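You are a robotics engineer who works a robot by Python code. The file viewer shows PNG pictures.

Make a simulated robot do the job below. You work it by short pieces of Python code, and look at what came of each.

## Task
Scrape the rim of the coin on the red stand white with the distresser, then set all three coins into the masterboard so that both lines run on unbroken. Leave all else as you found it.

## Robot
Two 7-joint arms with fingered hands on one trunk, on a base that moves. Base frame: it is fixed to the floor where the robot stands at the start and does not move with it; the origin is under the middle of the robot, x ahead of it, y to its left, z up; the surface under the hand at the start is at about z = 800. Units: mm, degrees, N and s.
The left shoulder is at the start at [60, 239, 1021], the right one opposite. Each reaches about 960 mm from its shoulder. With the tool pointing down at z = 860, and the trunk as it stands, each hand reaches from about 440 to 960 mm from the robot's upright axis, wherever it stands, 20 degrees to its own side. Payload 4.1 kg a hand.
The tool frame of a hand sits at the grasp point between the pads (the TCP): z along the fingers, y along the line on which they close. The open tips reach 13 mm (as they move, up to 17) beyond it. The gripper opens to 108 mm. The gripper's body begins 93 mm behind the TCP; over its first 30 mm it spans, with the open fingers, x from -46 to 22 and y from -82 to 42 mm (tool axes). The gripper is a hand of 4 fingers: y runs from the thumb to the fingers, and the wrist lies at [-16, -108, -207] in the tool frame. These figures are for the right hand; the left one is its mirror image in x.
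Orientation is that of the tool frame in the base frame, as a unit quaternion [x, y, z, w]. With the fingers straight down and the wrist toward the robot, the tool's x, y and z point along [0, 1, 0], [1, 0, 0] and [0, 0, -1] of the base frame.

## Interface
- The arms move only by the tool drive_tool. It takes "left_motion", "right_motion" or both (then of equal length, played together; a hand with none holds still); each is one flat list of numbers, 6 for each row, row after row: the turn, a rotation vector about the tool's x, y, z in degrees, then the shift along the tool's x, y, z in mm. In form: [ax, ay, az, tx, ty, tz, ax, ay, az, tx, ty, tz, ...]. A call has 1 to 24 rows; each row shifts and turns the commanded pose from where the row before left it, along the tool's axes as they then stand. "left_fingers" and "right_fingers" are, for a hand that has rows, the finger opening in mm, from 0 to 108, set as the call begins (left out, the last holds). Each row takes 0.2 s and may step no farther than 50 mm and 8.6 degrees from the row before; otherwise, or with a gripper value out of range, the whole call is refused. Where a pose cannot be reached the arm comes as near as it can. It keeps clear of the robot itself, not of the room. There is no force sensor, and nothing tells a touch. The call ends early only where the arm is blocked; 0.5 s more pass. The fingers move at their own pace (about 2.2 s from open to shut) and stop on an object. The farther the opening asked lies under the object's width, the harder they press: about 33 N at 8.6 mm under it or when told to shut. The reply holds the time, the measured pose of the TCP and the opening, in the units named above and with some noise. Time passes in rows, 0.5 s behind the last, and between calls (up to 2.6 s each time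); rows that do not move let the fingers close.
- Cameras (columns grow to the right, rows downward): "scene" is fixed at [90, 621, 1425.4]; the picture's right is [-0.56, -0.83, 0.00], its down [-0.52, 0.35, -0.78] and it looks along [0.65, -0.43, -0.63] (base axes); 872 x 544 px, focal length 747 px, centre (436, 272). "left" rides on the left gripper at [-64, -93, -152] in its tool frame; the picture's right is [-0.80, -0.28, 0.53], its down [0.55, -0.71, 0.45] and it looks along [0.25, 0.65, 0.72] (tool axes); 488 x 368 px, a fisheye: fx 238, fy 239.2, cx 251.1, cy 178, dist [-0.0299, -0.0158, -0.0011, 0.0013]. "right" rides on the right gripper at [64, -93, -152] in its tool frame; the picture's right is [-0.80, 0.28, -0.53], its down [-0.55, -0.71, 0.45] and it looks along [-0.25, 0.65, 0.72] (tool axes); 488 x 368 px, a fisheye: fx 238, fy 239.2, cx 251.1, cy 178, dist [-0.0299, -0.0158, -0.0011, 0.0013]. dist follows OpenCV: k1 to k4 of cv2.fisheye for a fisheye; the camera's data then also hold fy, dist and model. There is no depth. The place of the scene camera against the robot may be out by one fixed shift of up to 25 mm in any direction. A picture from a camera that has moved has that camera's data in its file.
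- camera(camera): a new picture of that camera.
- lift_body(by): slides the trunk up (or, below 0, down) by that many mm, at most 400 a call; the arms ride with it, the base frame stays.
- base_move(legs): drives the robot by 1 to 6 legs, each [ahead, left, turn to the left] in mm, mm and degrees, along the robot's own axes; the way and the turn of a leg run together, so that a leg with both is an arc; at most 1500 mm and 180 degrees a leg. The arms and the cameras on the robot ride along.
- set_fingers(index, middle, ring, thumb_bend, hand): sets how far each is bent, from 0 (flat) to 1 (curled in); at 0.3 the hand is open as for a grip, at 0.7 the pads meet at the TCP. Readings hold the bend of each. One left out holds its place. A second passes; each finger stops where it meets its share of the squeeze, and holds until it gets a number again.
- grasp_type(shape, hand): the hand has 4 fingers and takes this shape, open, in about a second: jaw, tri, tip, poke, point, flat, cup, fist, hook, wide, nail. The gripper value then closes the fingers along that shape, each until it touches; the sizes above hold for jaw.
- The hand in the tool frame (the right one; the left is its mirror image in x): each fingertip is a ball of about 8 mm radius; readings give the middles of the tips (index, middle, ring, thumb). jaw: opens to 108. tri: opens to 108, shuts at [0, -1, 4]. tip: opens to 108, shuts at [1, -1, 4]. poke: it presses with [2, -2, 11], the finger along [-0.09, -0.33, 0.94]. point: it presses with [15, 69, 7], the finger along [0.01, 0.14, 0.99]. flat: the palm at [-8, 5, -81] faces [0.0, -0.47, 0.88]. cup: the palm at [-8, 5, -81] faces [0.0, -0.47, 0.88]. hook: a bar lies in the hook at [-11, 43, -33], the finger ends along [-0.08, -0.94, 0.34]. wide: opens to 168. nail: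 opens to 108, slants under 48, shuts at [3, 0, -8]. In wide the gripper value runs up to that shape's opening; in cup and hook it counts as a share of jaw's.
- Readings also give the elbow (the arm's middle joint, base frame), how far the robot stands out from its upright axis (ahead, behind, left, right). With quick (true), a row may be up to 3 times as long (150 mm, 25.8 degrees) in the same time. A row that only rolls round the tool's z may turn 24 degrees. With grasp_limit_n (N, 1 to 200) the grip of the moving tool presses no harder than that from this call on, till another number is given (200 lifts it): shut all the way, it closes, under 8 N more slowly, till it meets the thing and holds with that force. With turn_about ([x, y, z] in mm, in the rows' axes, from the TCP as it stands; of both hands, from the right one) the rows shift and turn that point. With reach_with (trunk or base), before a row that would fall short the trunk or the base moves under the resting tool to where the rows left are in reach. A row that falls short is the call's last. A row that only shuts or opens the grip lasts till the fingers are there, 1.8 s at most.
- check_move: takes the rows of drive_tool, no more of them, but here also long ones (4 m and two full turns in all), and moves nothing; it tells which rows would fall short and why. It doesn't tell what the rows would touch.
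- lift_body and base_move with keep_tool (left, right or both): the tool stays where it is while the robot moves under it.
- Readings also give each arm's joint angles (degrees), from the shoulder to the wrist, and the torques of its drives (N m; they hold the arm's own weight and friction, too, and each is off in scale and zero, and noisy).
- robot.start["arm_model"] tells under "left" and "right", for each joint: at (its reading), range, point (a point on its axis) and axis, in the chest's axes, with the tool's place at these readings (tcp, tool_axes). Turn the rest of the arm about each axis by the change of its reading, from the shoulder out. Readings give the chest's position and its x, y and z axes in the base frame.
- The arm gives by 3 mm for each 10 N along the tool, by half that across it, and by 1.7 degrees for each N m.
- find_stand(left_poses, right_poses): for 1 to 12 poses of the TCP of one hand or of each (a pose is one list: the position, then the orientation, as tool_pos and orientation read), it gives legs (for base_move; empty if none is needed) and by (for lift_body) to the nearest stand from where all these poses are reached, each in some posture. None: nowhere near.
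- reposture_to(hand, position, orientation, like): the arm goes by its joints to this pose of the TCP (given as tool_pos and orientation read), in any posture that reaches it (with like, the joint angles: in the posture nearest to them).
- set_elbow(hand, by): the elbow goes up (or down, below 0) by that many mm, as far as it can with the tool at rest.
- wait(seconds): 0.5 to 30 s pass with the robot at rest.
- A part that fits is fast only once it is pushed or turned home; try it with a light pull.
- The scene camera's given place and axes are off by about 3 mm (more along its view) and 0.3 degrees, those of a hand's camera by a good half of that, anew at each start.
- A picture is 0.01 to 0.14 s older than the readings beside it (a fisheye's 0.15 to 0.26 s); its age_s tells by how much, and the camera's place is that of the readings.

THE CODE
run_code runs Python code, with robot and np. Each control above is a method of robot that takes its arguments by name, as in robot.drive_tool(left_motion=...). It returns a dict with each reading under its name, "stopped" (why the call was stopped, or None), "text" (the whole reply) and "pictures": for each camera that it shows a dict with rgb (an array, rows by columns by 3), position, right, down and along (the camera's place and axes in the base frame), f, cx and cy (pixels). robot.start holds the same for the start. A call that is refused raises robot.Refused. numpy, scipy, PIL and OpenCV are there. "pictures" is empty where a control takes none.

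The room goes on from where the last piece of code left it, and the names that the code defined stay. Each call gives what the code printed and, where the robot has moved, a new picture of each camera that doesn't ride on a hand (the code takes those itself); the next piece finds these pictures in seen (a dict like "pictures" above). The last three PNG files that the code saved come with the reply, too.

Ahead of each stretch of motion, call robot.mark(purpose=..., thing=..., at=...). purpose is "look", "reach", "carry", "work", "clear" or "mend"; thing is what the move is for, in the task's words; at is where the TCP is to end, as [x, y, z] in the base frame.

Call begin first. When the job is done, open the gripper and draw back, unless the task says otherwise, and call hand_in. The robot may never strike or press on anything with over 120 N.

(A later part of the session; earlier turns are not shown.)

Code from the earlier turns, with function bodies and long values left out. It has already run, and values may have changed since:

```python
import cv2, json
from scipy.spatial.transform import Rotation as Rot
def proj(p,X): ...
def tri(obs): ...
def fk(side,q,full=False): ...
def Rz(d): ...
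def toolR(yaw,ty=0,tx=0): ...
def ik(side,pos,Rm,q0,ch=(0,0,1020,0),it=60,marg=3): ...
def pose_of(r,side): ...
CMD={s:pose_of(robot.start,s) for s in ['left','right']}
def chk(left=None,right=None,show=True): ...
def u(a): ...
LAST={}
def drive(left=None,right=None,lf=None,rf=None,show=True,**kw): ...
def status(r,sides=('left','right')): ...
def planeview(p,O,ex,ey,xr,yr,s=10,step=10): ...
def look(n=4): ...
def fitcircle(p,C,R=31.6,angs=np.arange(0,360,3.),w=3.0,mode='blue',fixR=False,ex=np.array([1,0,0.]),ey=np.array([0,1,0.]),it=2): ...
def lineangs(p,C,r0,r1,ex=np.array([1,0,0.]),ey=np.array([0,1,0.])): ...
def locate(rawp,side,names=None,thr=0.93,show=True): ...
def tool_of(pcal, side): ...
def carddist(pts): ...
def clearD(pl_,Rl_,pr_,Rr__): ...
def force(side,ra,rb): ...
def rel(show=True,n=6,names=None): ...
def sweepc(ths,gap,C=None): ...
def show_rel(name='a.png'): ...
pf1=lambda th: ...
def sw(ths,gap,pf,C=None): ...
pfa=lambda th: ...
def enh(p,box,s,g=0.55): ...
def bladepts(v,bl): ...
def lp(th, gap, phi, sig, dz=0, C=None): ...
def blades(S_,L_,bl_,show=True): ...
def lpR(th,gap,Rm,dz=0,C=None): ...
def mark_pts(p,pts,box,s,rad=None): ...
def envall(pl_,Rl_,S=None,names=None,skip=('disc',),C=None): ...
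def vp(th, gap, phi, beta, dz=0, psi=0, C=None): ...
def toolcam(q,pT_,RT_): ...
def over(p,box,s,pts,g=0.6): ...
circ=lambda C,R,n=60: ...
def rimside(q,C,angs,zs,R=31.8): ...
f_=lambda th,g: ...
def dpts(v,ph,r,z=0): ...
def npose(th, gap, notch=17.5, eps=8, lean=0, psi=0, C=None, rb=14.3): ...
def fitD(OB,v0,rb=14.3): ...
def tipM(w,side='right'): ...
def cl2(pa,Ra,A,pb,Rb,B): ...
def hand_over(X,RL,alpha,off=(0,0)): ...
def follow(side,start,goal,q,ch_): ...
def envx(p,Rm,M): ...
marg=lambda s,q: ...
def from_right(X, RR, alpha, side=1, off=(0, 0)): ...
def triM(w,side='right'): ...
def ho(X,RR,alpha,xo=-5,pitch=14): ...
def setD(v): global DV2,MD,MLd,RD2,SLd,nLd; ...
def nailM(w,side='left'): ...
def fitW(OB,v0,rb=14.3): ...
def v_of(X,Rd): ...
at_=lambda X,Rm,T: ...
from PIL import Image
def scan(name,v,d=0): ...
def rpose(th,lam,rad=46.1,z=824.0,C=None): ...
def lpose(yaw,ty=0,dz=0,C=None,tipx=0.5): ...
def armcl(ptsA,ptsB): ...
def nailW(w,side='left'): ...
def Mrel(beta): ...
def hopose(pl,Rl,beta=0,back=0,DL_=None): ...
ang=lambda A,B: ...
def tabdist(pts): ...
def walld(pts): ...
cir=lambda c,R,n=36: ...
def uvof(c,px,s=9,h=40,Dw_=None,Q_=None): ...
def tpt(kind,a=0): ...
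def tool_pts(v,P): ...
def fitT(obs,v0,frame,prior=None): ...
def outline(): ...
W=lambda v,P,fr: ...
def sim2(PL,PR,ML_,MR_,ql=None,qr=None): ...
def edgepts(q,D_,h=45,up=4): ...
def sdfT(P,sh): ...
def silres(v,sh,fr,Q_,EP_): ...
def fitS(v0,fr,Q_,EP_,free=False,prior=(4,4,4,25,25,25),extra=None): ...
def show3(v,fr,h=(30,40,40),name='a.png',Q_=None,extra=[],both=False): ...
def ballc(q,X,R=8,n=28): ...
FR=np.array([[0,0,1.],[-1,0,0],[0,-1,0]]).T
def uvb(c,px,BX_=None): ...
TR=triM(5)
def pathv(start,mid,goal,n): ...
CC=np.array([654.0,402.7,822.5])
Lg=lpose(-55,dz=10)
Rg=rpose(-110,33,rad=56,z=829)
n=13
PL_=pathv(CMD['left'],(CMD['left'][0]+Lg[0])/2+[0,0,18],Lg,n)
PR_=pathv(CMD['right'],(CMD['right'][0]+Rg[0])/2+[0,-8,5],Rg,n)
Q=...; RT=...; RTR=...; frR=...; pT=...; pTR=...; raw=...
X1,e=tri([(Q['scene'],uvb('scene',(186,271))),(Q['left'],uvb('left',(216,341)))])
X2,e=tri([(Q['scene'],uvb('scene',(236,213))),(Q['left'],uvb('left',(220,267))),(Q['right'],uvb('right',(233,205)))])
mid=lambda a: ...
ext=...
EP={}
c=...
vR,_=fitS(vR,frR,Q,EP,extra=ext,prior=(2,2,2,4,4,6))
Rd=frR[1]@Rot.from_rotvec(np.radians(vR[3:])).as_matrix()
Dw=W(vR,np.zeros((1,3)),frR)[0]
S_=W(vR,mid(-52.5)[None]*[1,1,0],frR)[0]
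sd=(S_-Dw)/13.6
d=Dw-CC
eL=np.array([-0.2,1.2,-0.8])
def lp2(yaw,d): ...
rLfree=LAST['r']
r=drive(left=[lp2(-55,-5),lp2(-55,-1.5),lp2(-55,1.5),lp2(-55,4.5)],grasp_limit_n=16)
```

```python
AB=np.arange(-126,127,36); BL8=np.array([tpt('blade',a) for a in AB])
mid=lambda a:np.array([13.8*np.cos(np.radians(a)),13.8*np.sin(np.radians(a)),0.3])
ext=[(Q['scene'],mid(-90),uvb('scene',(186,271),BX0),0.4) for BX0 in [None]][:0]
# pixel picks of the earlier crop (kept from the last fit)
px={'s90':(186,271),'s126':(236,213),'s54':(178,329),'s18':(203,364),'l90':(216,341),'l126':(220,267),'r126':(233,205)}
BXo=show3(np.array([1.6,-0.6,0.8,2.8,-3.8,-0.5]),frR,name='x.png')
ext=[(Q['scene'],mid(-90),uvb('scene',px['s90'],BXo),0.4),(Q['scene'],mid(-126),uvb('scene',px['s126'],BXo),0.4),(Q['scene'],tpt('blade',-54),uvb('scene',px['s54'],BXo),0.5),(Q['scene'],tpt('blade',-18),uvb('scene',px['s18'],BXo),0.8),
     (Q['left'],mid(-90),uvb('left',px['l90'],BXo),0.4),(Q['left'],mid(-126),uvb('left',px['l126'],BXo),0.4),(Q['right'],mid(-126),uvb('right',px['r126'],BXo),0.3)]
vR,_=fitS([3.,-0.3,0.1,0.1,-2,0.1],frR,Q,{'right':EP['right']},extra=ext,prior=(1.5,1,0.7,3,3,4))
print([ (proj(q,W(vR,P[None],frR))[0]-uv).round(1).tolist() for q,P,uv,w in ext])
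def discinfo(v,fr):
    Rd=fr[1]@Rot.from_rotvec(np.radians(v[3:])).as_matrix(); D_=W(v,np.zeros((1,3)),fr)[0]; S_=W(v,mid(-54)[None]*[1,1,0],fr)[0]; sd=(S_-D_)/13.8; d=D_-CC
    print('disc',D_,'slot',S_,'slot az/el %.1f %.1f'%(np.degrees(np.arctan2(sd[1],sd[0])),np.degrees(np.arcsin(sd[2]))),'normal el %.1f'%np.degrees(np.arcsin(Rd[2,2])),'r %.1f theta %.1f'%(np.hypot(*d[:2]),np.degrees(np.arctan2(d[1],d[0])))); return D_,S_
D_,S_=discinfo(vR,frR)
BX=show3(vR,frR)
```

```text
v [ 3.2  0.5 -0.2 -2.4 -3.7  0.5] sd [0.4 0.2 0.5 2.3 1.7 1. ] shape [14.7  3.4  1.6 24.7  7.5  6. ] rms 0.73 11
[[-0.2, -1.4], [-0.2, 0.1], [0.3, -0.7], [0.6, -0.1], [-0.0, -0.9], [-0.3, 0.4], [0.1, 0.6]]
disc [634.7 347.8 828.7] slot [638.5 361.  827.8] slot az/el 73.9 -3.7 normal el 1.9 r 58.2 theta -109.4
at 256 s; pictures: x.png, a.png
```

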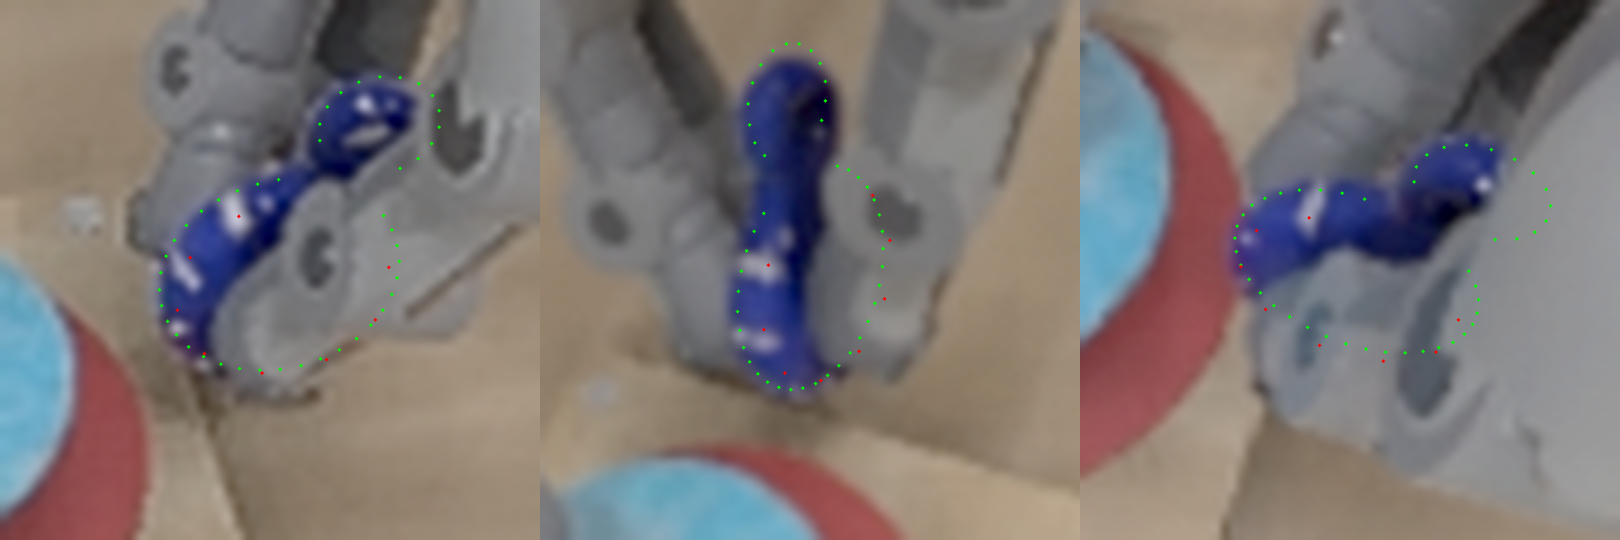

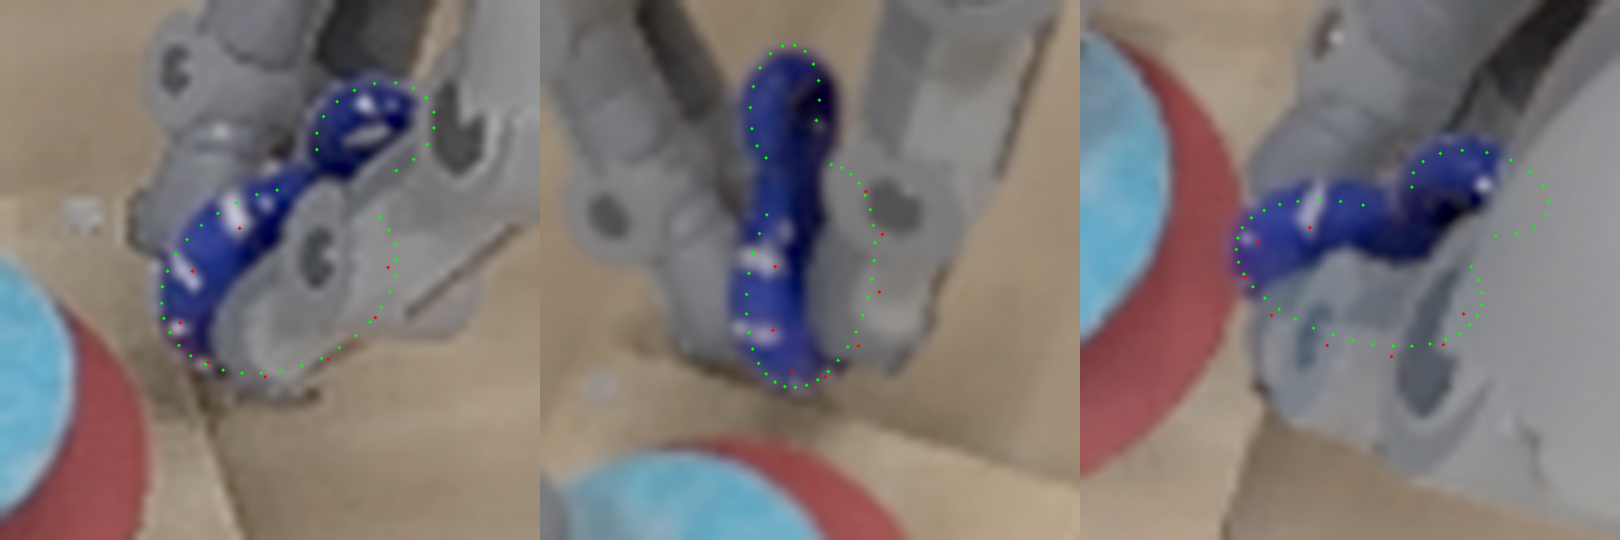

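```python
Dnow=np.array([634.2,347.6,828.5]); TH=-107.0
offR=CMD['right'][0]-Dnow; RR=CMD['right'][1]
def rp2(rad,z,th=None,C=None):
    th=TH if th is None else th; C=CC if C is None else C; Z=Rz(th-TH)
    return np.array([C[0],C[1],0])+rad*u(th)+[0,0,z]+Z@offR,Z@RR
robot.mark(purpose='work',thing='rim of the coin on the red stand',at=rp2(45,823.6)[0].round(1).tolist())
r=drive(right=[rp2(54,825.5),rp2(50.5,824),rp2(48.3,823.6)])
rRfree=r
def view(n=3,name='a.png',h=(24,30,30),both=True,extra=[]):
    global raw,Q,pT,RT,pTR,RTR,frR,BX
    raw,Q=look(n)
    for c in ('left','right'): Q[c]=locate(raw[c],c,show=False)
    pT,RT=tool_of(Q['left'],'left'); pTR,RTR=tool_of(Q['right'],'right'); frR=(pTR,RTR@FR)
    D_,S_=discinfo(vR,frR); ims=[]; BX={}
    for c,hh in zip(('scene','left','right'),h):
        uv=proj(Q[c],S_)[0].astype(int); box=(uv[0]-hh,uv[1]-hh,uv[0]+hh,uv[1]+hh); s=720//(2*hh); BX[c]=(box,s)
        a=over(Q[c],box,s,[(W(vR,outline(),frR),(0,255,0)),(W(vR,BL8,frR),(255,0,0)),(cir(np.array([CC[0],CC[1],823.5]),31.8,120),(255,255,0))]+extra); b=enh(Q[c],box,s,0.7)
        ims.append(np.vstack([cv2.resize(x,(540,540),interpolation=cv2.INTER_AREA) for x in ((a,b) if both else (b,))]))
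    Image.fromarray(np.hstack(ims)).save(name)
view(4)
```

```text
t 258.1 stopped None chest [40.5, 137.6, 1018.7]
right [639.6 355.4 827.9] err [-0.6 -1.9  1.9] rot [-0.1 -0.   0. ] w 2.8 tips [[9.7, 8.6, 3.2], [-9.9, 8.4, 4.5], [-27.7, -4.9, -70.6], [0.8, -10.3, 3.0]] bend [0.69, 0.69, 1.0, 0.69] 
   q [96.4, 30.8, -84.3, 99.9, -130.8, 77.4, -39.1] tau [29.69, 5.2, 7.6, -0.33, -0.48, 0.18, 0.04]
disc [640.  356.3 824.3] slot [643.7 369.5 823.5] slot az/el 74.4 -3.6 normal el 1.9 r 48.5 theta -106.7
at 258 s; pictures: scene, a.png
```

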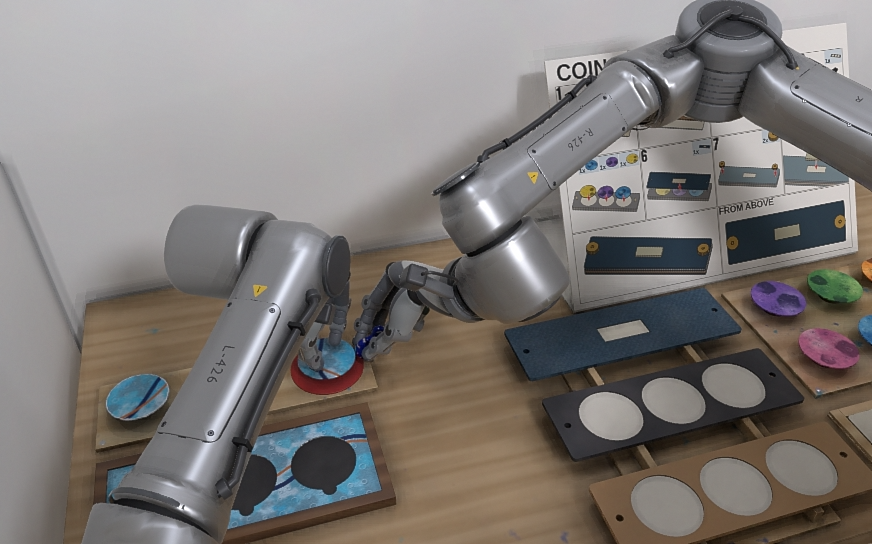

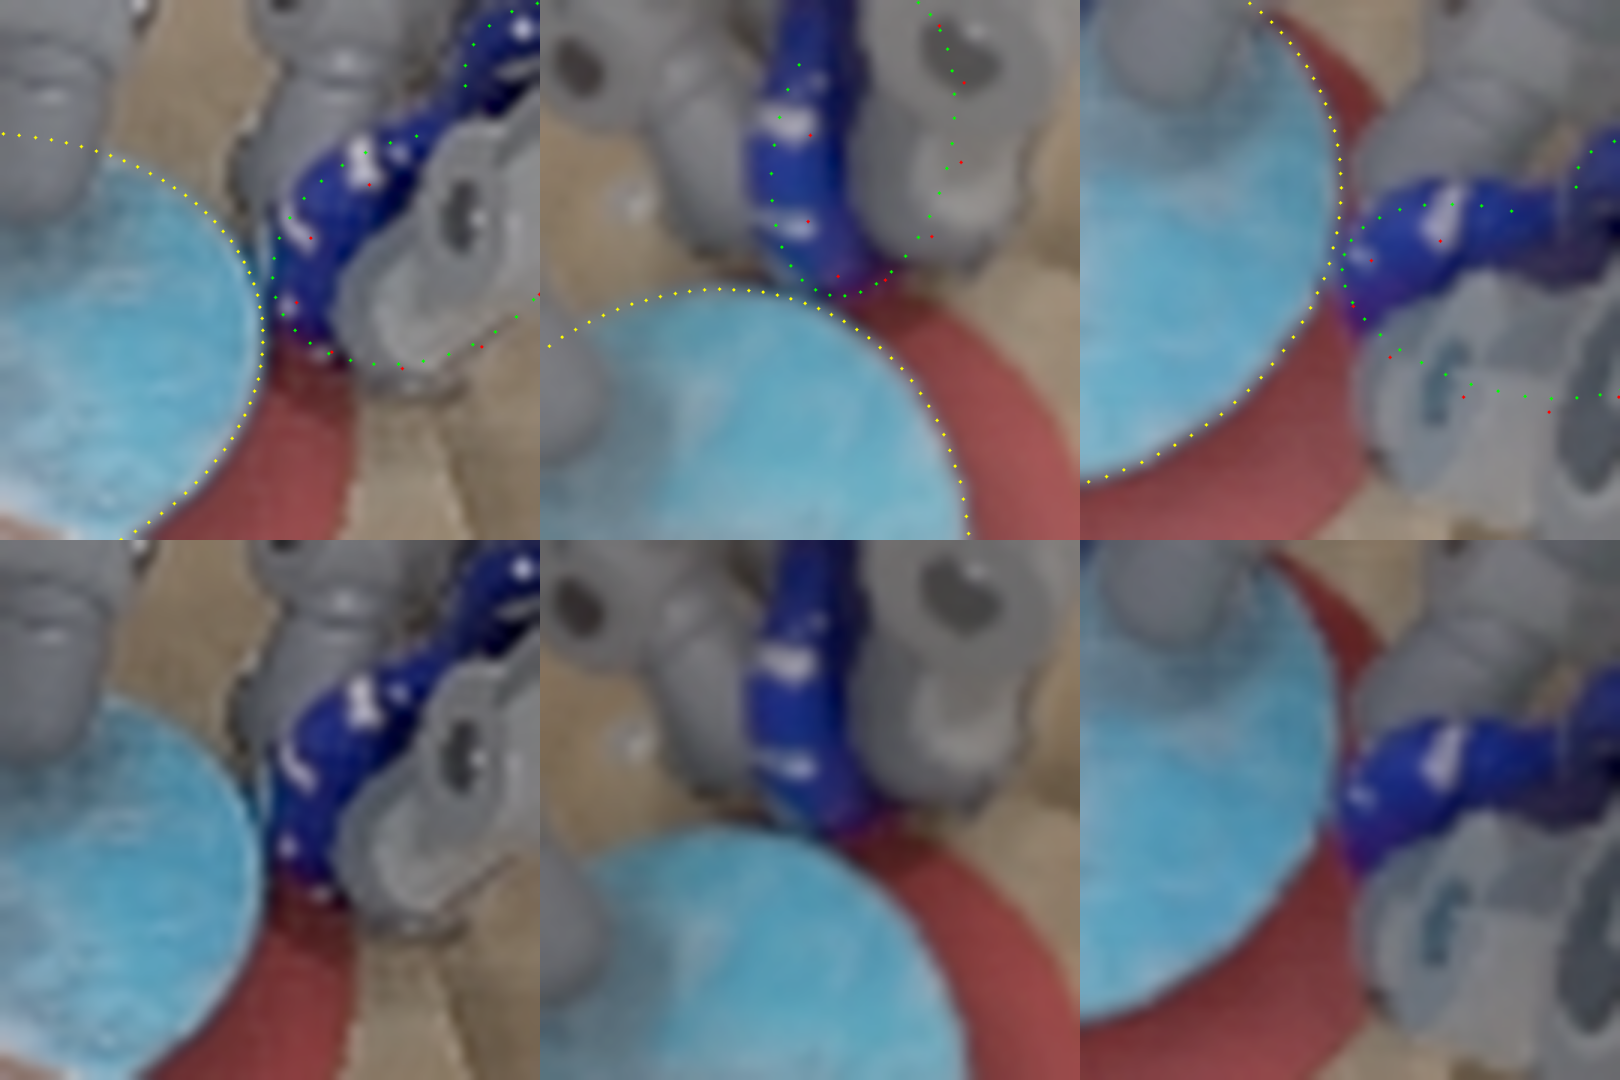

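```python
def rforce(ra,rb,side='right',tipv=None):
    q=np.array(rb[side+'_joint angles']); T,A,pts,axs=fk(side,q,True)
    tip=T+A@(np.array([11,0,11.]) if tipv is None else tipv); J=np.cross(axs,tip-pts)/1000; d=np.array(rb[side+'_joint torques'])-np.array(ra[side+'_joint torques'])
    W_=1/np.array([0.6,0.6,0.6,0.5,0.12,0.12,0.08]); F=Rz(12.1)@np.linalg.lstsq(J*W_[:,None],d*W_,rcond=None)[0]
    return np.array([-F@u(TH),F@u(TH+90),F[2]]).round(1)
def rinfo(r,th=None):
    p,Rm=pose_of(r,'right'); e=p-CMD['right'][0]; th=TH if th is None else th
    print('right err rad/tan/z',np.round([e@u(th),e@u(th+90),e[2]],1),'F in/tan/z',rforce(rRfree,r),'tips',[r['right_fingertips'][i] for i in (0,1,3)],'w',r['right_gripper_width'])
rinfo(rRfree)
r=drive(right=[rp2(46.5,823.0),rp2(44.5,822.8)],show=False); rinfo(r); view(3)
```

```text
right err rad/tan/z [ 2.  -0.   1.9] F in/tan/z [0. 0. 0.] tips [[9.7, 8.6, 3.2], [-9.9, 8.4, 4.5], [0.8, -10.3, 3.0]] w 2.8
right err rad/tan/z [ 3.1 -0.1  1.7] F in/tan/z [ 5.   0.4 -3. ] tips [[8.4, 9.3, 3.5], [-9.9, 8.4, 4.5], [0.8, -10.3, 3.0]] w 2.9
disc [641.4 358.7 824.5] slot [645.1 371.9 823.7] slot az/el 74.3 -3.6 normal el 1.8 r 45.8 theta -105.9
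at 260 s; pictures: scene, a.png
```

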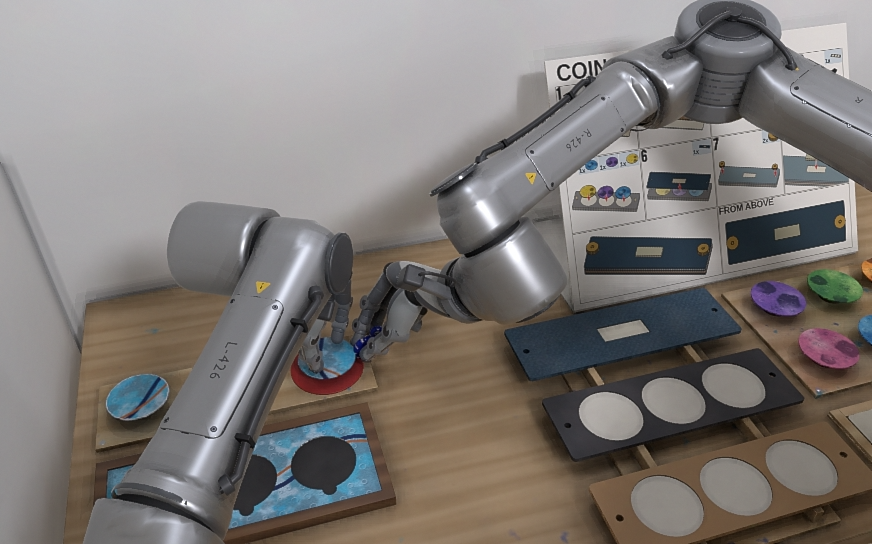

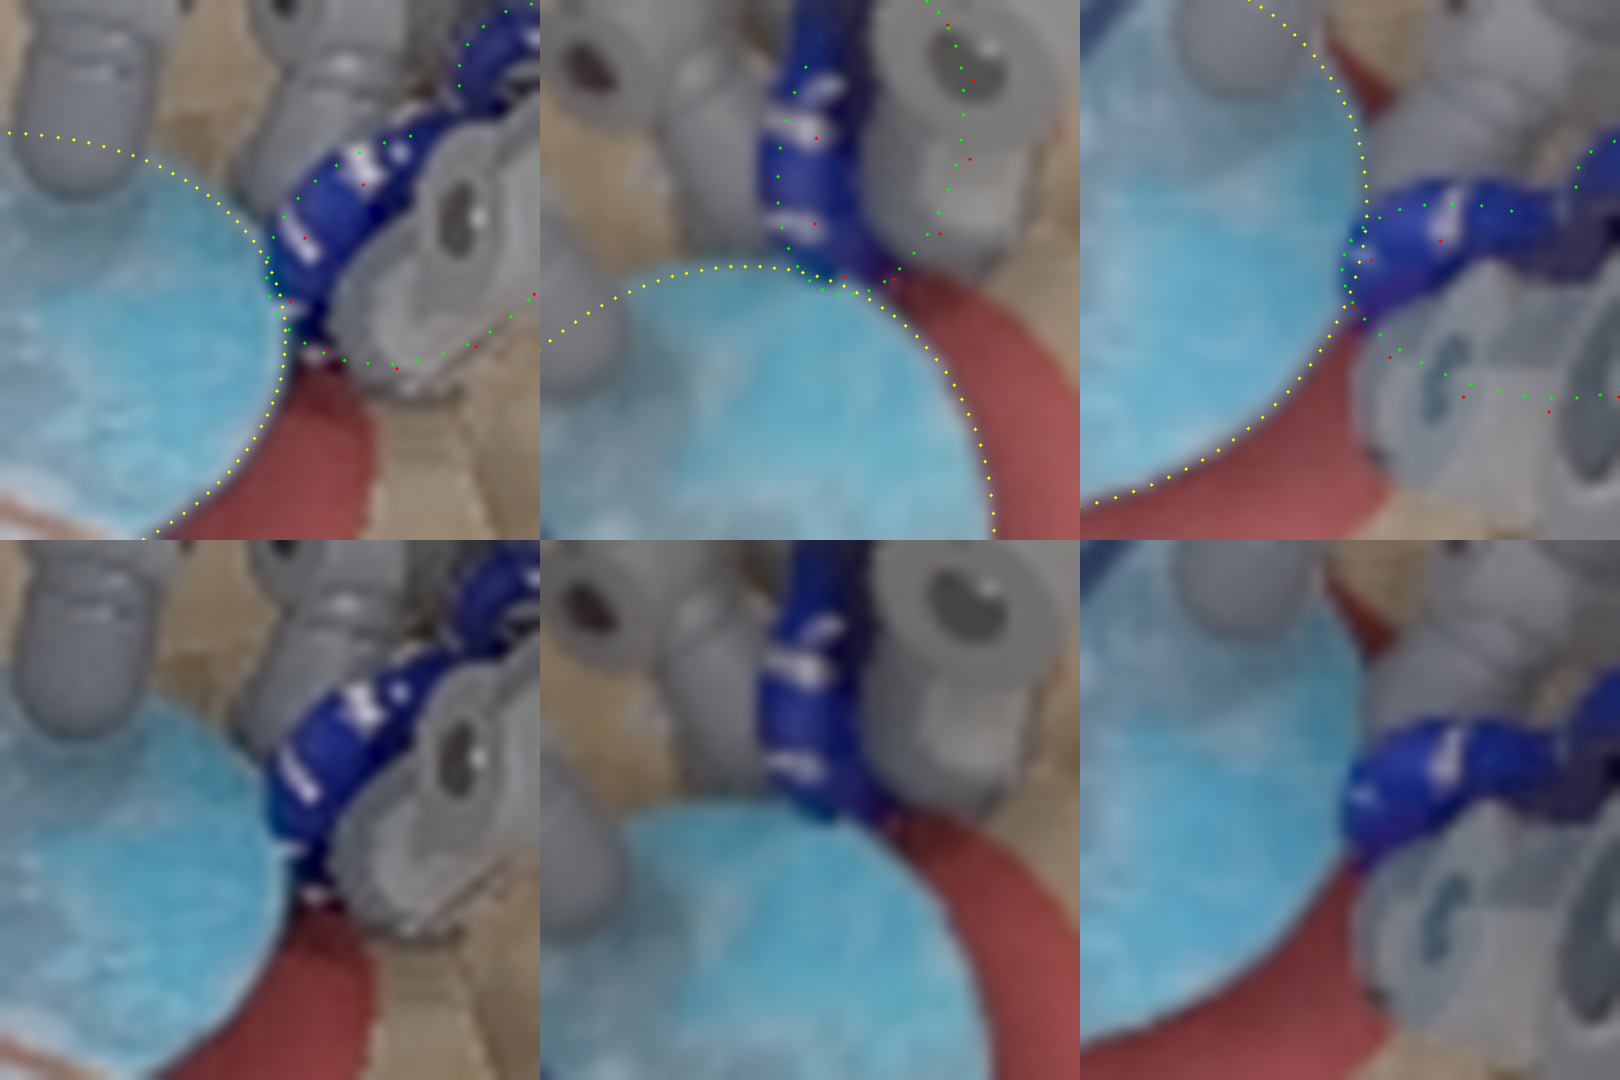

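```python
def coinstate(Q_=None,show=True):
    Q_=Q_ or Q; out={}
    for c in ('scene','left','right'):
        C_,R_,m_,n_=fitcircle(Q_[c],[CC[0],CC[1],823.5],R=31.75,fixR=True,it=3); out[c]=C_
        if show: print(c,C_,round(m_,2),n_, lineangs(Q_[c],C_,27,30))
    return out
def topviews(name='b.png',C=None,s=7,hw=40):
    C=CC if C is None else C
    ims=[planeview(Q[c],np.array([C[0],C[1],823.5]),np.array([0,-1.,0]),np.array([-1.,0,0]),(-hw,hw),(-hw,hw),s=s,step=0) for c in ('scene','left','right')]
    Image.fromarray(np.hstack(ims)).save(name)
Q0s=Q; coinstate()
r=drive(left=[lp2(y,4.5) for y in (-59,-67,-75,-83,-91,-99,-107,-111)]); rinfo(r); print(force('left',rLfree,r))
view(3); coinstate(); topviews()
```

```text
scene [654.1 402.4 823.5] 0.31 95 {'navy': [-15.5, 3.6, 147.7], 'orange': [3.9, 37.1, 175.2]}
left [654.7 402.1 823.5] 0.2 76 {'navy': [-40.7, -16.0, 147.5], 'orange': [174.7]}
right [654.9 402.3 823.5] 0.29 97 {'navy': [-15.2, 56.8, 74.6, 83.3, 147.0], 'orange': [56.7, 174.1]}
t 261.6 stopped None chest [39.4, 136.6, 1021.6]
left [655.  399.5 835.6] err [ 0.8 -2.   5. ] rot [-0.5 -0.2 -0.1] w 23.3 tips [[-0.2, 19.1, 3.8], [9.1, -3.9, -50.5], [26.6, -7.7, -60.2], [1.2, -17.9, 2.9]] bend [0.61, 0.93, 0.95, 0.62] 
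   q [72.7, 41.4, -47.8, 77.3, 113.8, -95.7, -70.2] tau [21.44, 7.26, 7.69, 0.64, -0.47, -0.28, 0.08]
right err rad/tan/z [ 1.2 -0.9  2.2] F in/tan/z [ 1.2 -0.  -1.3] tips [[8.4, 9.3, 3.5], [-9.6, 8.8, 3.9], [0.8, -10.3, 3.0]] w 4.7
[-4.8 -0.3 -6. ]
disc [641.4 359.2 824.4] slot [645.1 372.5 823.5] slot az/el 74.2 -3.6 normal el 1.7 r 45.3 theta -106.2
scene [655.  403.  823.5] 0.3 94 {'navy': [-102.7, -68.6, -55.4, -50.4, -19.3, 50.9, 143.4], 'orange': [51.4, 170.4]}
left [655.7 402.9 823.5] 0.11 86 {'navy': [-92.4, -77.6, 143.9], 'orange': [52.0, 169.8]}
right [655.7 402.7 823.5] 0.3 100 {'navy': [-61.7, -19.0, 33.8, 142.1], 'orange': [169.2]}
at 262 s; pictures: scene, a.png, b.png
```

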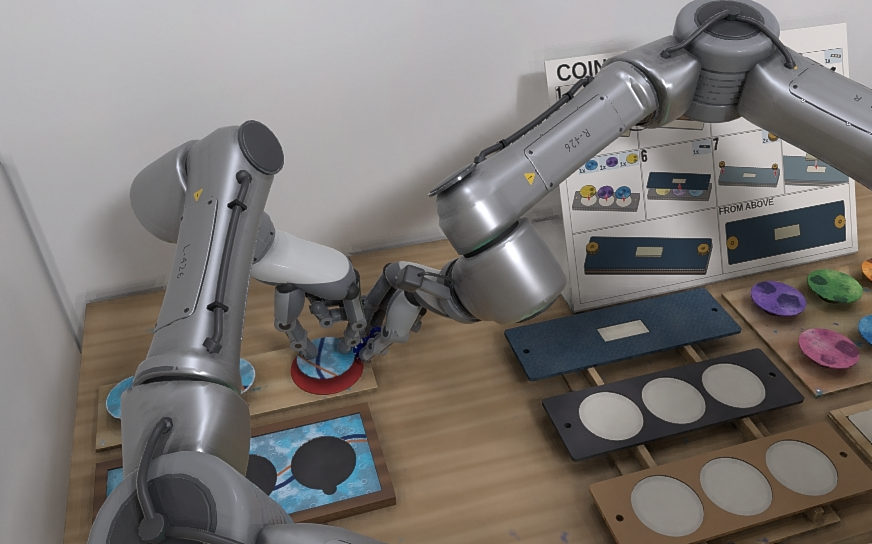

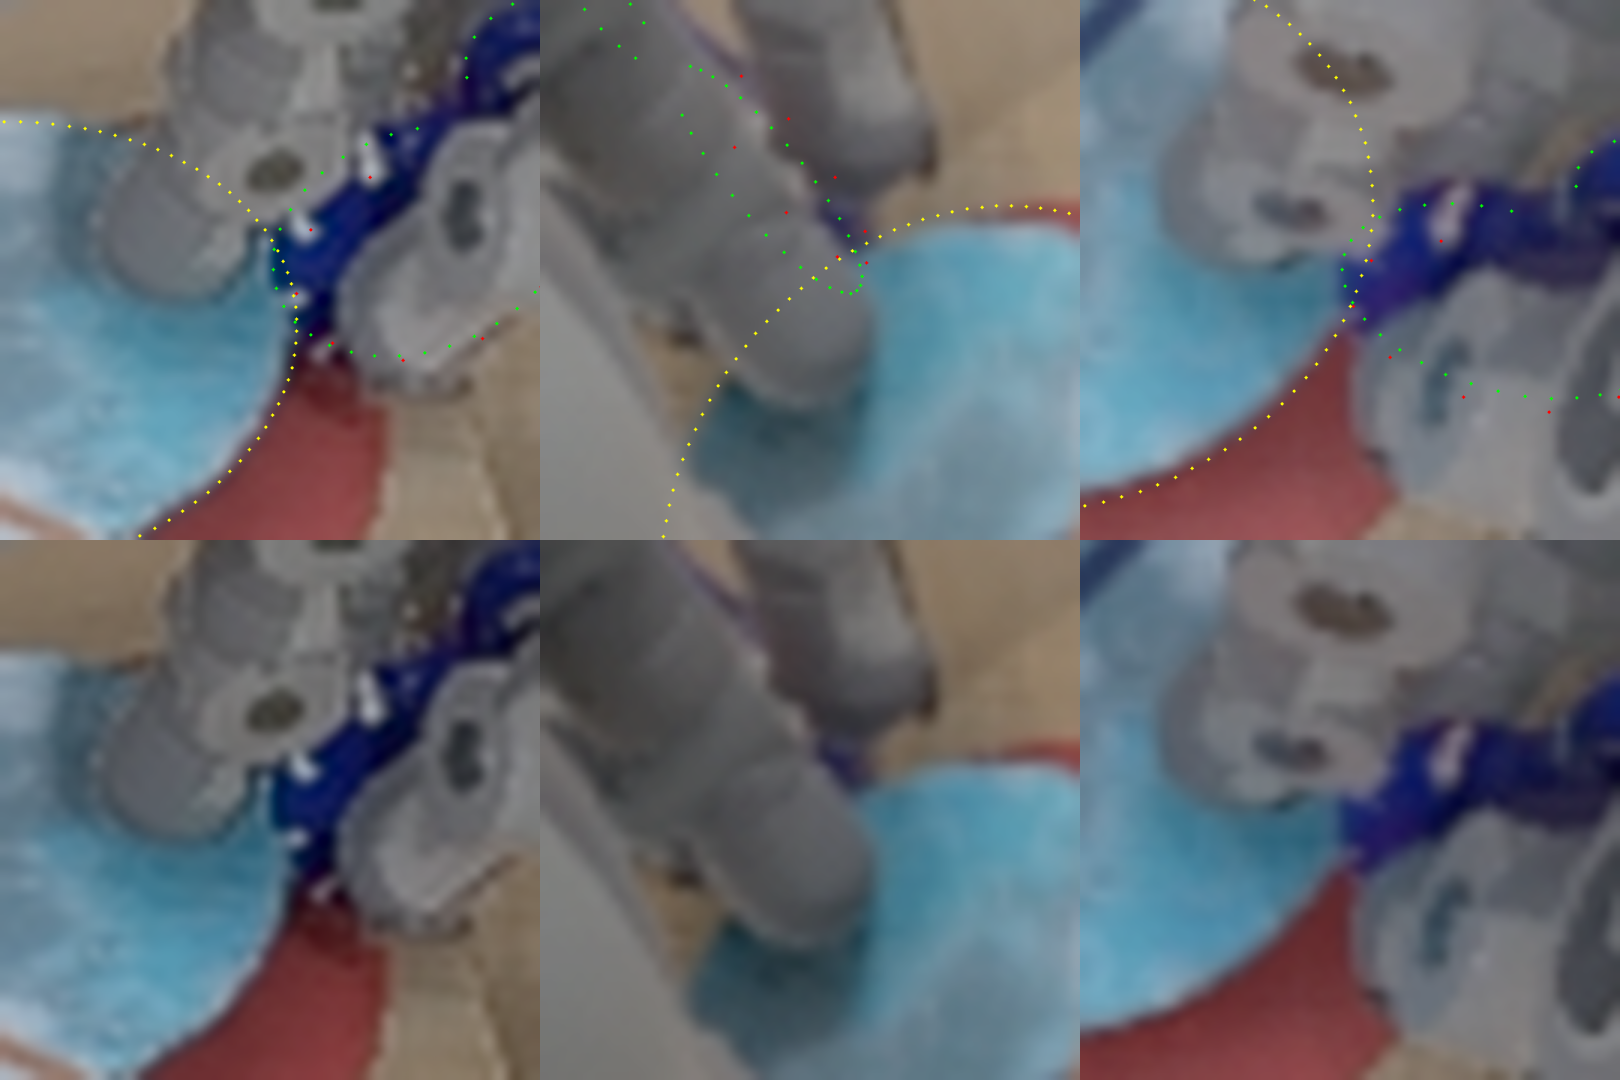

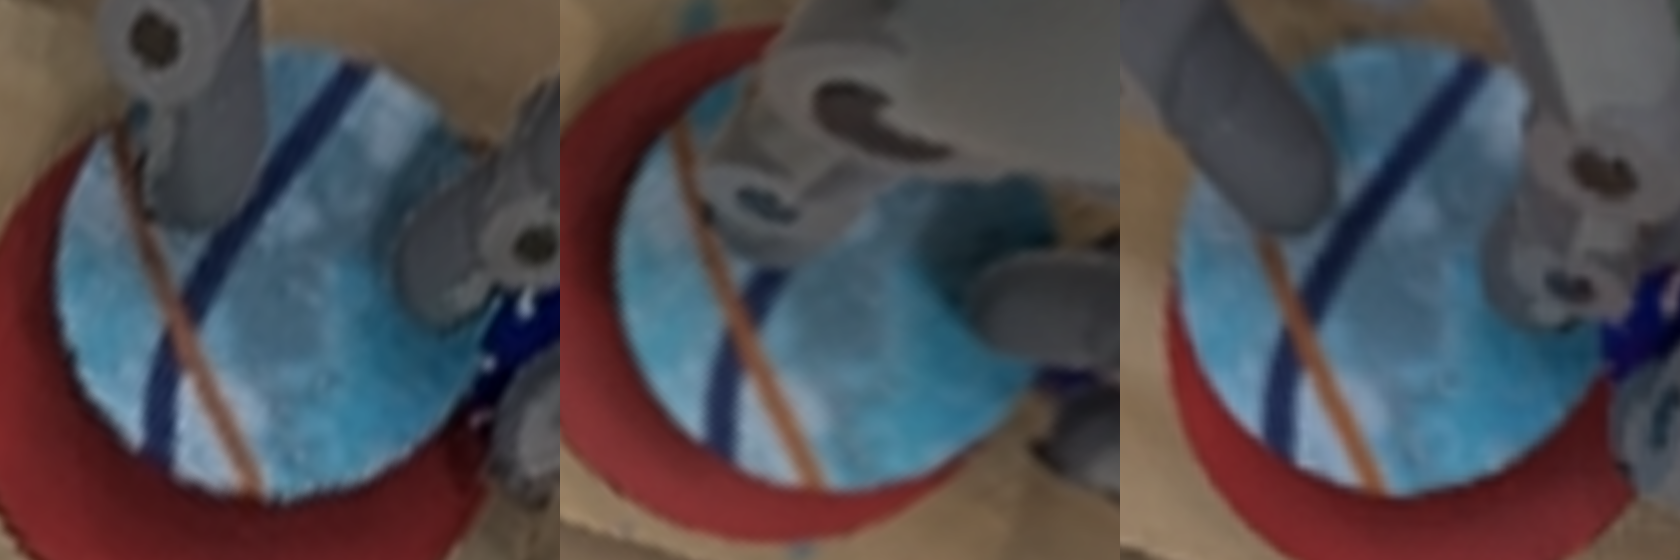

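```python
CC=np.array([655.4,402.8,822.5]); ch=(39.4,136.6,1021.6,12.1)
LP_=lp2(-111,4.5)
def armcl2(ptl,ptr,pl_=None,pr_=None):
    def caps_(p): return np.vstack([np.c_[np.linspace(p[3],p[4],5),np.linspace(65,55,5)],np.c_[np.linspace(p[4],p[5],10),np.linspace(50,55,10)]])
    def hand(P,M): return np.c_[P[0]+M[1][:,:3]@P[1].T,M[1][:,3]]
    A=caps_(ptl);B=caps_(ptr); A2=np.vstack([A,hand(pl_,tipM(6,'left'))]); B2=np.vstack([B,hand(pr_,TR)])
    f=lambda a,b:(np.linalg.norm(a[:,None,:3]-b[None,:,:3],axis=2)-a[:,3][:,None]-b[:,3][None]).min()
    return round(min(f(A,B2),f(A2,B)))
ql=np.array(LAST['r']['left_joint angles']); qr0=np.array(LAST['r']['right_joint angles'])
for ly in (-111,-140,-170):
  LP_=lp2(ly,4.5); ql_,e,ptl=follow('left',CMD['left'],LP_,ql,ch); print('left yaw',ly)
  for rg_ in (range(-107,-190,-10),range(-97,-50,10)):
    q=qr0.copy()
    for th in rg_:
        p=rp2(44.3,822.8,th); q,e,ptr=ik('right',*p,q,ch)
        print('  ',th,round(e),marg('right',q),'card',carddist(ptr),'hh',cl2(*LP_,tipM(6,'left'),*p,TR),'arms',armcl2(ptl,ptr,LP_,p))
```

```text
left yaw -111
   -107 0 33 card 131 hh (np.float64(6.4), 'curl', 'index') arms 113
   -117 0 29 card 142 hh (np.float64(5.2), 'index', 'index') arms 94
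   -127 0 21 card 154 hh (np.float64(4.1), 'index', 'index') arms 74
   -137 0 14 card 166 hh (np.float64(4.1), 'index', 'index') arms 51
   -147 0 8 card 180 hh (np.float64(4.8), 'index', 'index') arms 29
   -157 0 3 card 196 hh (np.float64(6.8), 'index', 'index') arms 7
   -167 0 3 card 230 hh (np.float64(9.6), 'index', 'index') arms -21
   -177 0 3 card 266 hh (np.float64(12.4), 'index', 'index') arms -53
   -187 0 3 card 305 hh (np.float64(-5.5), 'cam', 'cam') arms -78
   -97 0 33 card 121 hh (np.float64(4.8), 'curl', 'index') arms 117
   -87 0 36 card 106 hh (np.float64(6.4), 'curl', 'index') arms 117
   -77 0 43 card 90 hh (np.float64(10.6), 'curl', 'index') arms 117
   -67 0 57 card 74 hh (np.float64(13.6), 'index', 'thumb') arms 115
   -57 0 43 card 47 hh (np.float64(14.7), 'curl', 'thumb') arms 111
left yaw -140
   -107 0 33 card 131 hh (np.float64(9.7), 'curl', 'index') arms 85
   -117 0 29 card 142 hh (np.float64(5.9), 'curl', 'index') arms 67
   -127 0 21 card 154 hh (np.float64(4.9), 'curl', 'index') arms 45
   -137 0 14 card 166 hh (np.float64(6.9), 'index', 'index') arms 23
   -147 0 8 card 180 hh (np.float64(5.1), 'index', 'index') arms 2
   -157 0 3 card 196 hh (np.float64(4.3), 'index', 'index') arms -26
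   -167 0 3 card 230 hh (np.float64(4.5), 'index', 'index') arms -58
   -177 0 3 card 266 hh (np.float64(5.5), 'index', 'index') arms -83
   -187 0 3 card 305 hh (np.float64(7.6), 'index', 'index') arms -91
   -97 0 33 card 121 hh (np.float64(13.4), 'index', 'thumb') arms 101
   -87 0 36 card 106 hh (np.float64(14.9), 'curl', 'thumb') arms 111
   -77 0 43 card 90 hh (np.float64(11.8), 'curl', 'thumb') arms 108
   -67 0 57 card 74 hh (np.float64(10.4), 'curl', 'thumb') arms 106
   -57 0 43 card 47 hh (np.float64(11.7), 'curl', 'thumb') arms 105
left yaw -170
   -107 0 33 card 131 hh (np.float64(12.2), 'curl', 'thumb') arms 61
   -117 0 29 card 142 hh (np.float64(15.2), 'curl', 'thumb') arms 45
   -127 0 21 card 154 hh (np.float64(13.3), 'curl', 'index') arms 30
   -137 0 14 card 166 hh (np.float64(9.5), 'curl', 'index') arms 18
   -147 0 8 card 180 hh (np.float64(5.9), 'curl', 'index') arms -1
   -157 0 3 card 196 hh (np.float64(5.2), 'curl', 'index') arms -21
   -167 0 3 card 230 hh (np.float64(7.1), 'index', 'index') arms -32
   -177 0 3 card 266 hh (np.float64(5.4), 'index', 'index') arms -30
   -187 0 3 card 305 hh (np.float64(4.7), 'index', 'index') arms -38
   -97 0 33 card 121 hh (np.float64(10.7), 'curl', 'thumb') arms 75
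   -87 0 36 card 106 hh (np.float64(11.7), 'curl', 'thumb') arms 84
   -77 0 43 card 90 hh (np.float64(15.2), 'curl', 'thumb') arms 92
   -67 0 57 card 74 hh (np.float64(14.7), 'thumb', 'index') arms 92
   -57 0 43 card 47 hh (np.float64(11.2), 'thumb', 'index') arms 83
at 262 s; pictures: none, as the robot has not moved
```

```python
PR_=[rp2(44.5,822.6,-107),rp2(44.3,822.4,-104)]+[rp2(44.3,822.4,t) for t in (-97,-90,-84,-84)]
r=drive(left=[CMD['left']],right=PR_,lf=6,show=False); rinfo(r,-84); status(r,['left'])
r=drive(right=[rp2(44.3,822.4,t) for t in (-90,-98,-106,-114,-122,-130,-135)],show=False); rinfo(r,-135)
view(3); coinstate(); topviews()
```

```text
right err rad/tan/z [ 1.4 -0.8  2.7] F in/tan/z [ 2.  -2.1 -0.1] tips [[8.4, 9.3, 3.5], [-10.1, 7.7, 3.1], [0.8, -10.3, 3.0]] w 4.8
t 263.3 stopped None chest [39.4, 136.4, 1021.7]
left [655.1 399.9 835.3] err [ 0.9 -1.6  4.7] rot [-0.4 -0.2 -0.1] w 5.0 tips [[-1.4, 8.6, 4.3], [9.1, -3.9, -50.5], [26.6, -7.7, -60.2], [-1.0, -9.5, 3.3]] bend [0.7, 0.93, 0.95, 0.68] 
   q [72.8, 41.4, -47.9, 77.2, 113.7, -95.8, -70.3] tau [21.06, 7.05, 7.48, 1.16, -0.48, -0.02, -0.07]
right err rad/tan/z [ 1.9 -0.5  2.8] F in/tan/z [-1.3  1.1 -0.5] tips [[8.4, 9.3, 3.5], [-10.1, 7.7, 3.1], [1.2, -10.1, 2.7]] w 5.9
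disc [624.5 370.6 825.2] slot [634.  380.6 824.4] slot az/el 46.5 -3.5 normal el 2.0 r 44.6 theta -133.8
scene [655.7 404.4 823.5] 0.22 89 {'navy': [-127.6, -107.4, -80.3, -55.2, -13.5, 150.4], 'orange': [-76.2, 21.2, 57.5, 177.2]}
left [656.5 404.  823.5] 0.12 76 {'navy': [-112.4, -80.4, 150.0], 'orange': [58.2, 176.0]}
right [656.9 403.3 823.5] 0.39 93 {'navy': [-114.5, -93.2, -78.5, -13.7, 14.6, 148.9], 'orange': [58.1, 175.5]}
at 265 s; pictures: scene, a.png, b.png
```

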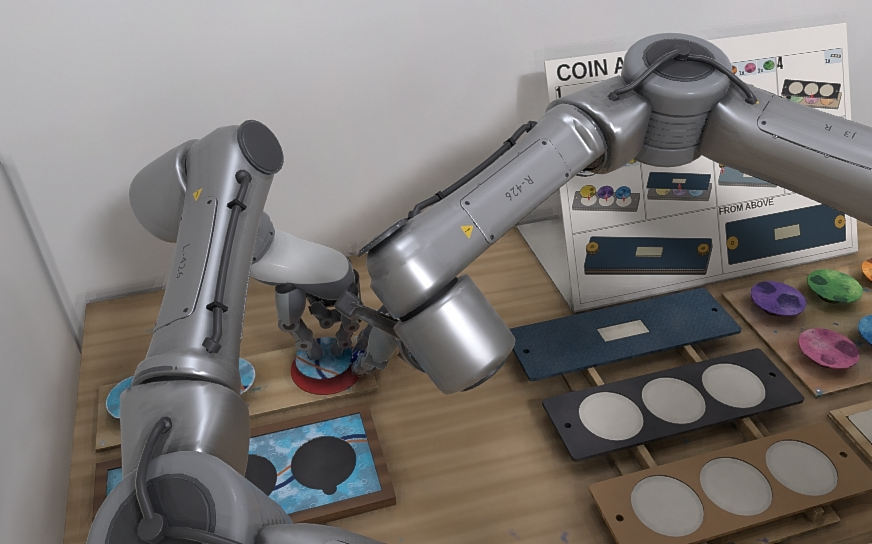

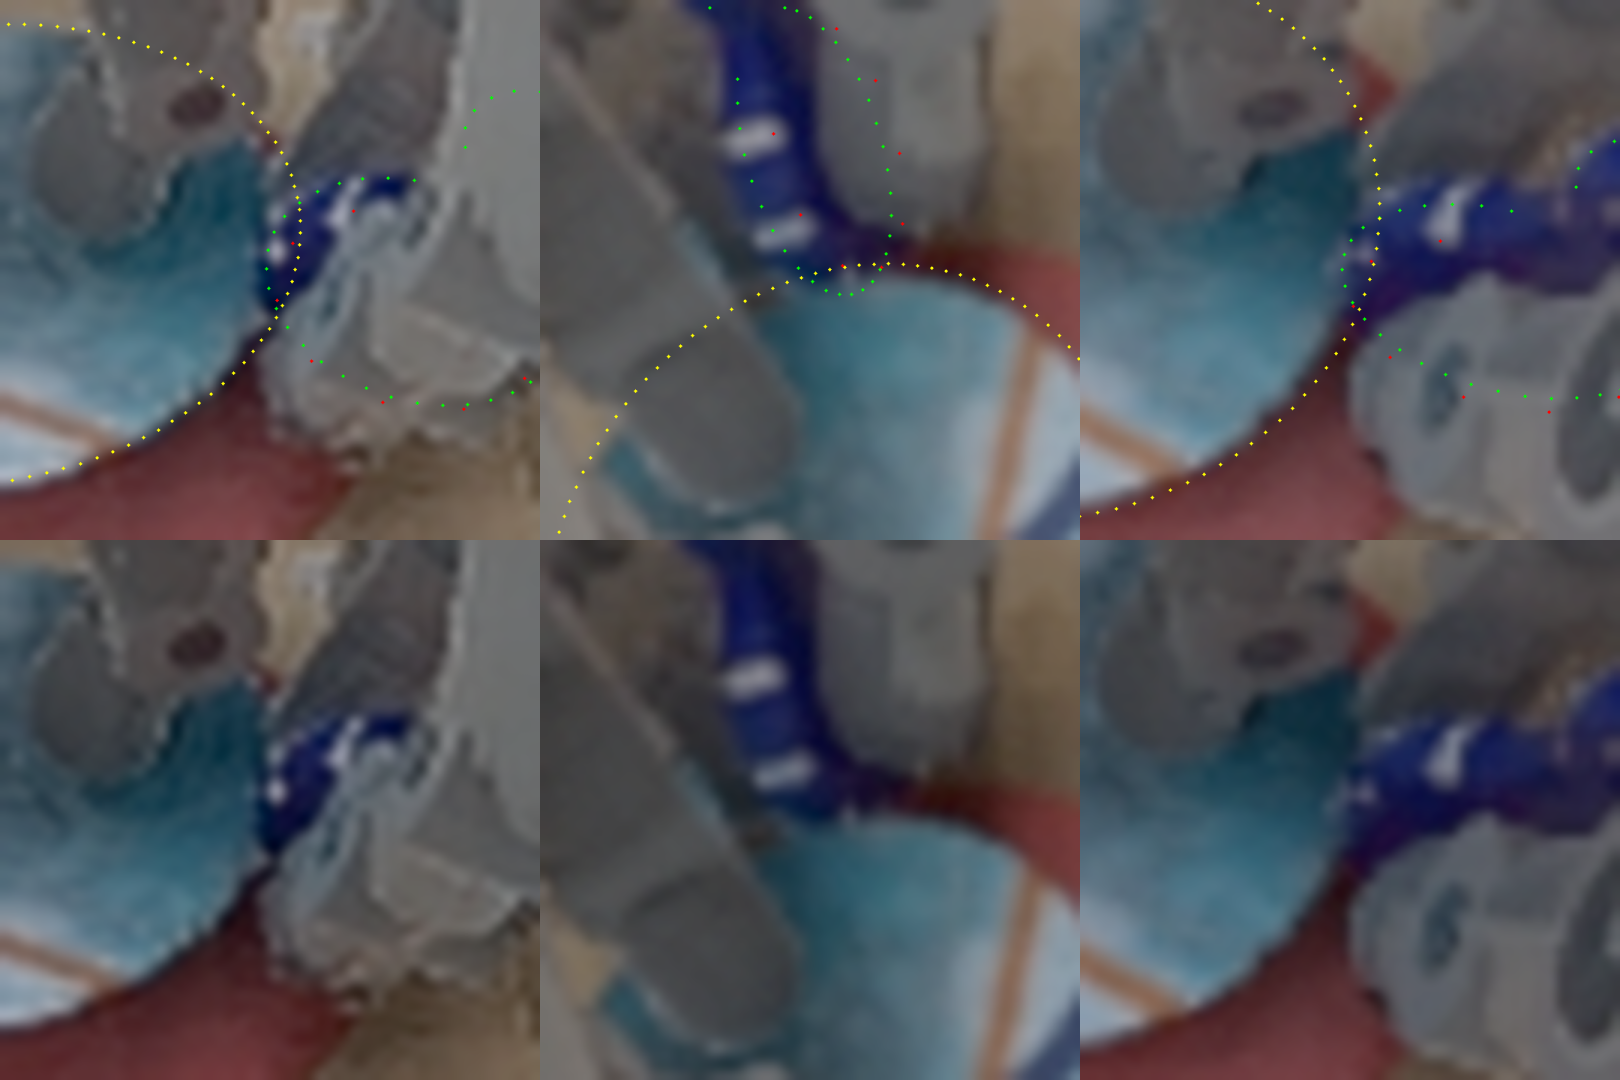

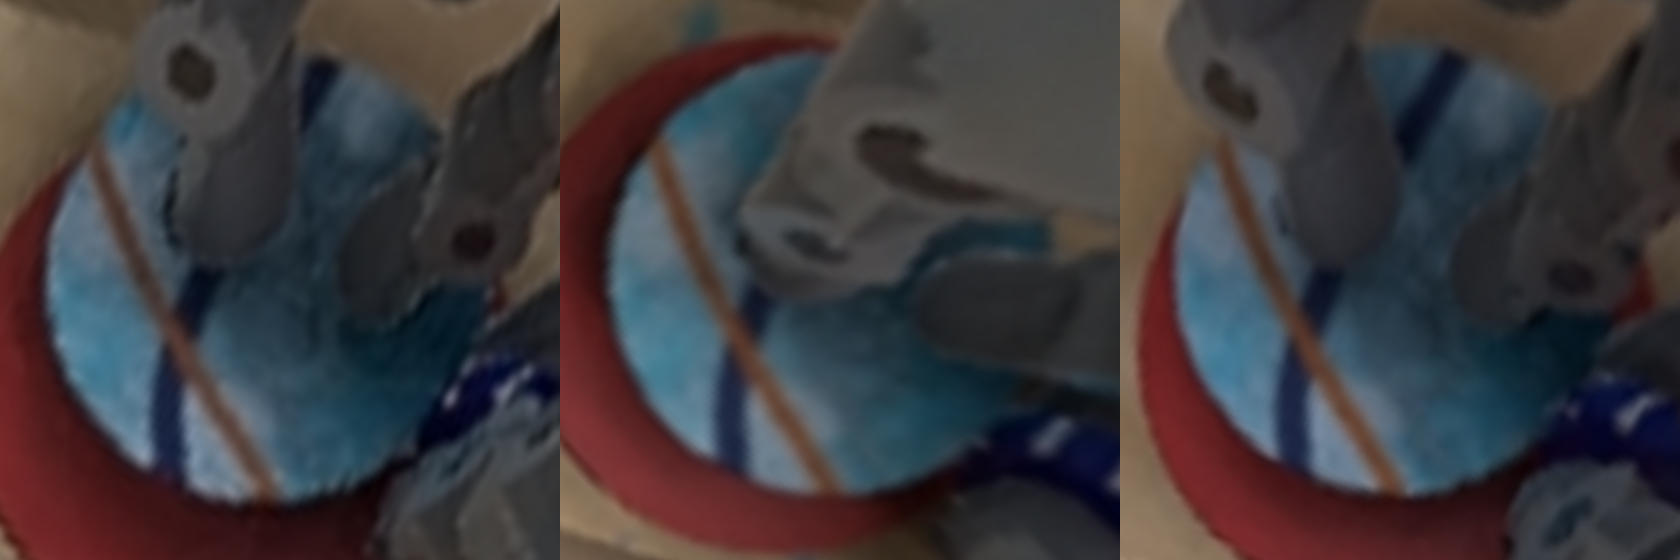

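```python
CC=np.array([656.4,404.0,822.5]); LPn=(CMD['left'][0]+[0,0,-4.0],CMD['left'][1])
r=drive(left=[LPn]*2,show=False); status(r,['left'])
def sweep(t0,t1,rad,z0,z1=None,step=8.3):
    n=int(np.ceil(abs(t1-t0)/step)); z1=z0 if z1 is None else z1
    return [rp2(rad,z0+(z1-z0)*i/n,t0+(t1-t0)*i/n) for i in range(1,n+1)]
LOG=[]
r=drive(right=[rp2(44.2,821.6,-135)]+sweep(-135,-97,44.2,821.6,821.6),show=False); rinfo(r,-97); LOG.append(r)
r=drive(right=sweep(-97,-135,44.2,821.2,820.4),show=False); rinfo(r,-135); LOG.append(r)
raw,Q=look(2)
for c in ('left','right'): Q[c]=locate(raw[c],c,show=False)
cs=coinstate(); pTR,RTR=tool_of(Q['right'],'right'); frR=(pTR,RTR@FR); D_,S_=discinfo(vR,frR)
```

```text
t 266.2 stopped None chest [39.0, 137.6, 1021.6]
left [655.  401.4 836.6] err [ 0.8 -0.1 10. ] rot [-0.5 -0.2 -0.1] w 5.7 tips [[-1.1, 10.7, 5.6], [9.1, -3.9, -50.5], [26.6, -7.7, -60.2], [-0.1, -12.4, 3.8]] bend [0.66, 0.93, 0.95, 0.68] 
   q [72.7, 41.4, -47.7, 77.2, 113.7, -95.7, -70.4] tau [15.92, 6.0, 3.71, 0.2, -0.99, -0.61, -0.06]
right err rad/tan/z [ 2.1 -1.4  2.4] F in/tan/z [ 5.8 -1.  -1.9] tips [[10.1, 9.4, 4.0], [-10.1, 7.7, 3.1], [0.9, -10.0, 3.2]] w 4.8
right err rad/tan/z [1.8 1.9 3.2] F in/tan/z [ 3.3 -1.2 -4.2] tips [[10.5, 11.0, 4.2], [-10.5, 8.5, 4.1], [1.0, -9.0, 3.2]] w 4.8
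scene [656.2 404.8 823.5] 0.42 87 {'navy': [-105.7, -80.3, -54.4, -11.0, 14.1, 150.7], 'orange': [-78.7, 15.8, 57.2, 177.2]}
left [656.7 404.5 823.5] 0.1 78 {'navy': [-117.1, -80.5, 150.1], 'orange': [-65.1, -59.2, 58.2, 175.9]}
right [657.  405.3 823.5] 0.28 88 {'navy': [-114.0, -93.8, -76.9, -12.8, 6.9], 'orange': [58.7, 175.7]}
disc [626.4 371.6 823.4] slot [635.9 381.6 822.6] slot az/el 46.3 -3.2 normal el 1.7 r 44.1 theta -132.8
at 270 s; pictures: scene
```

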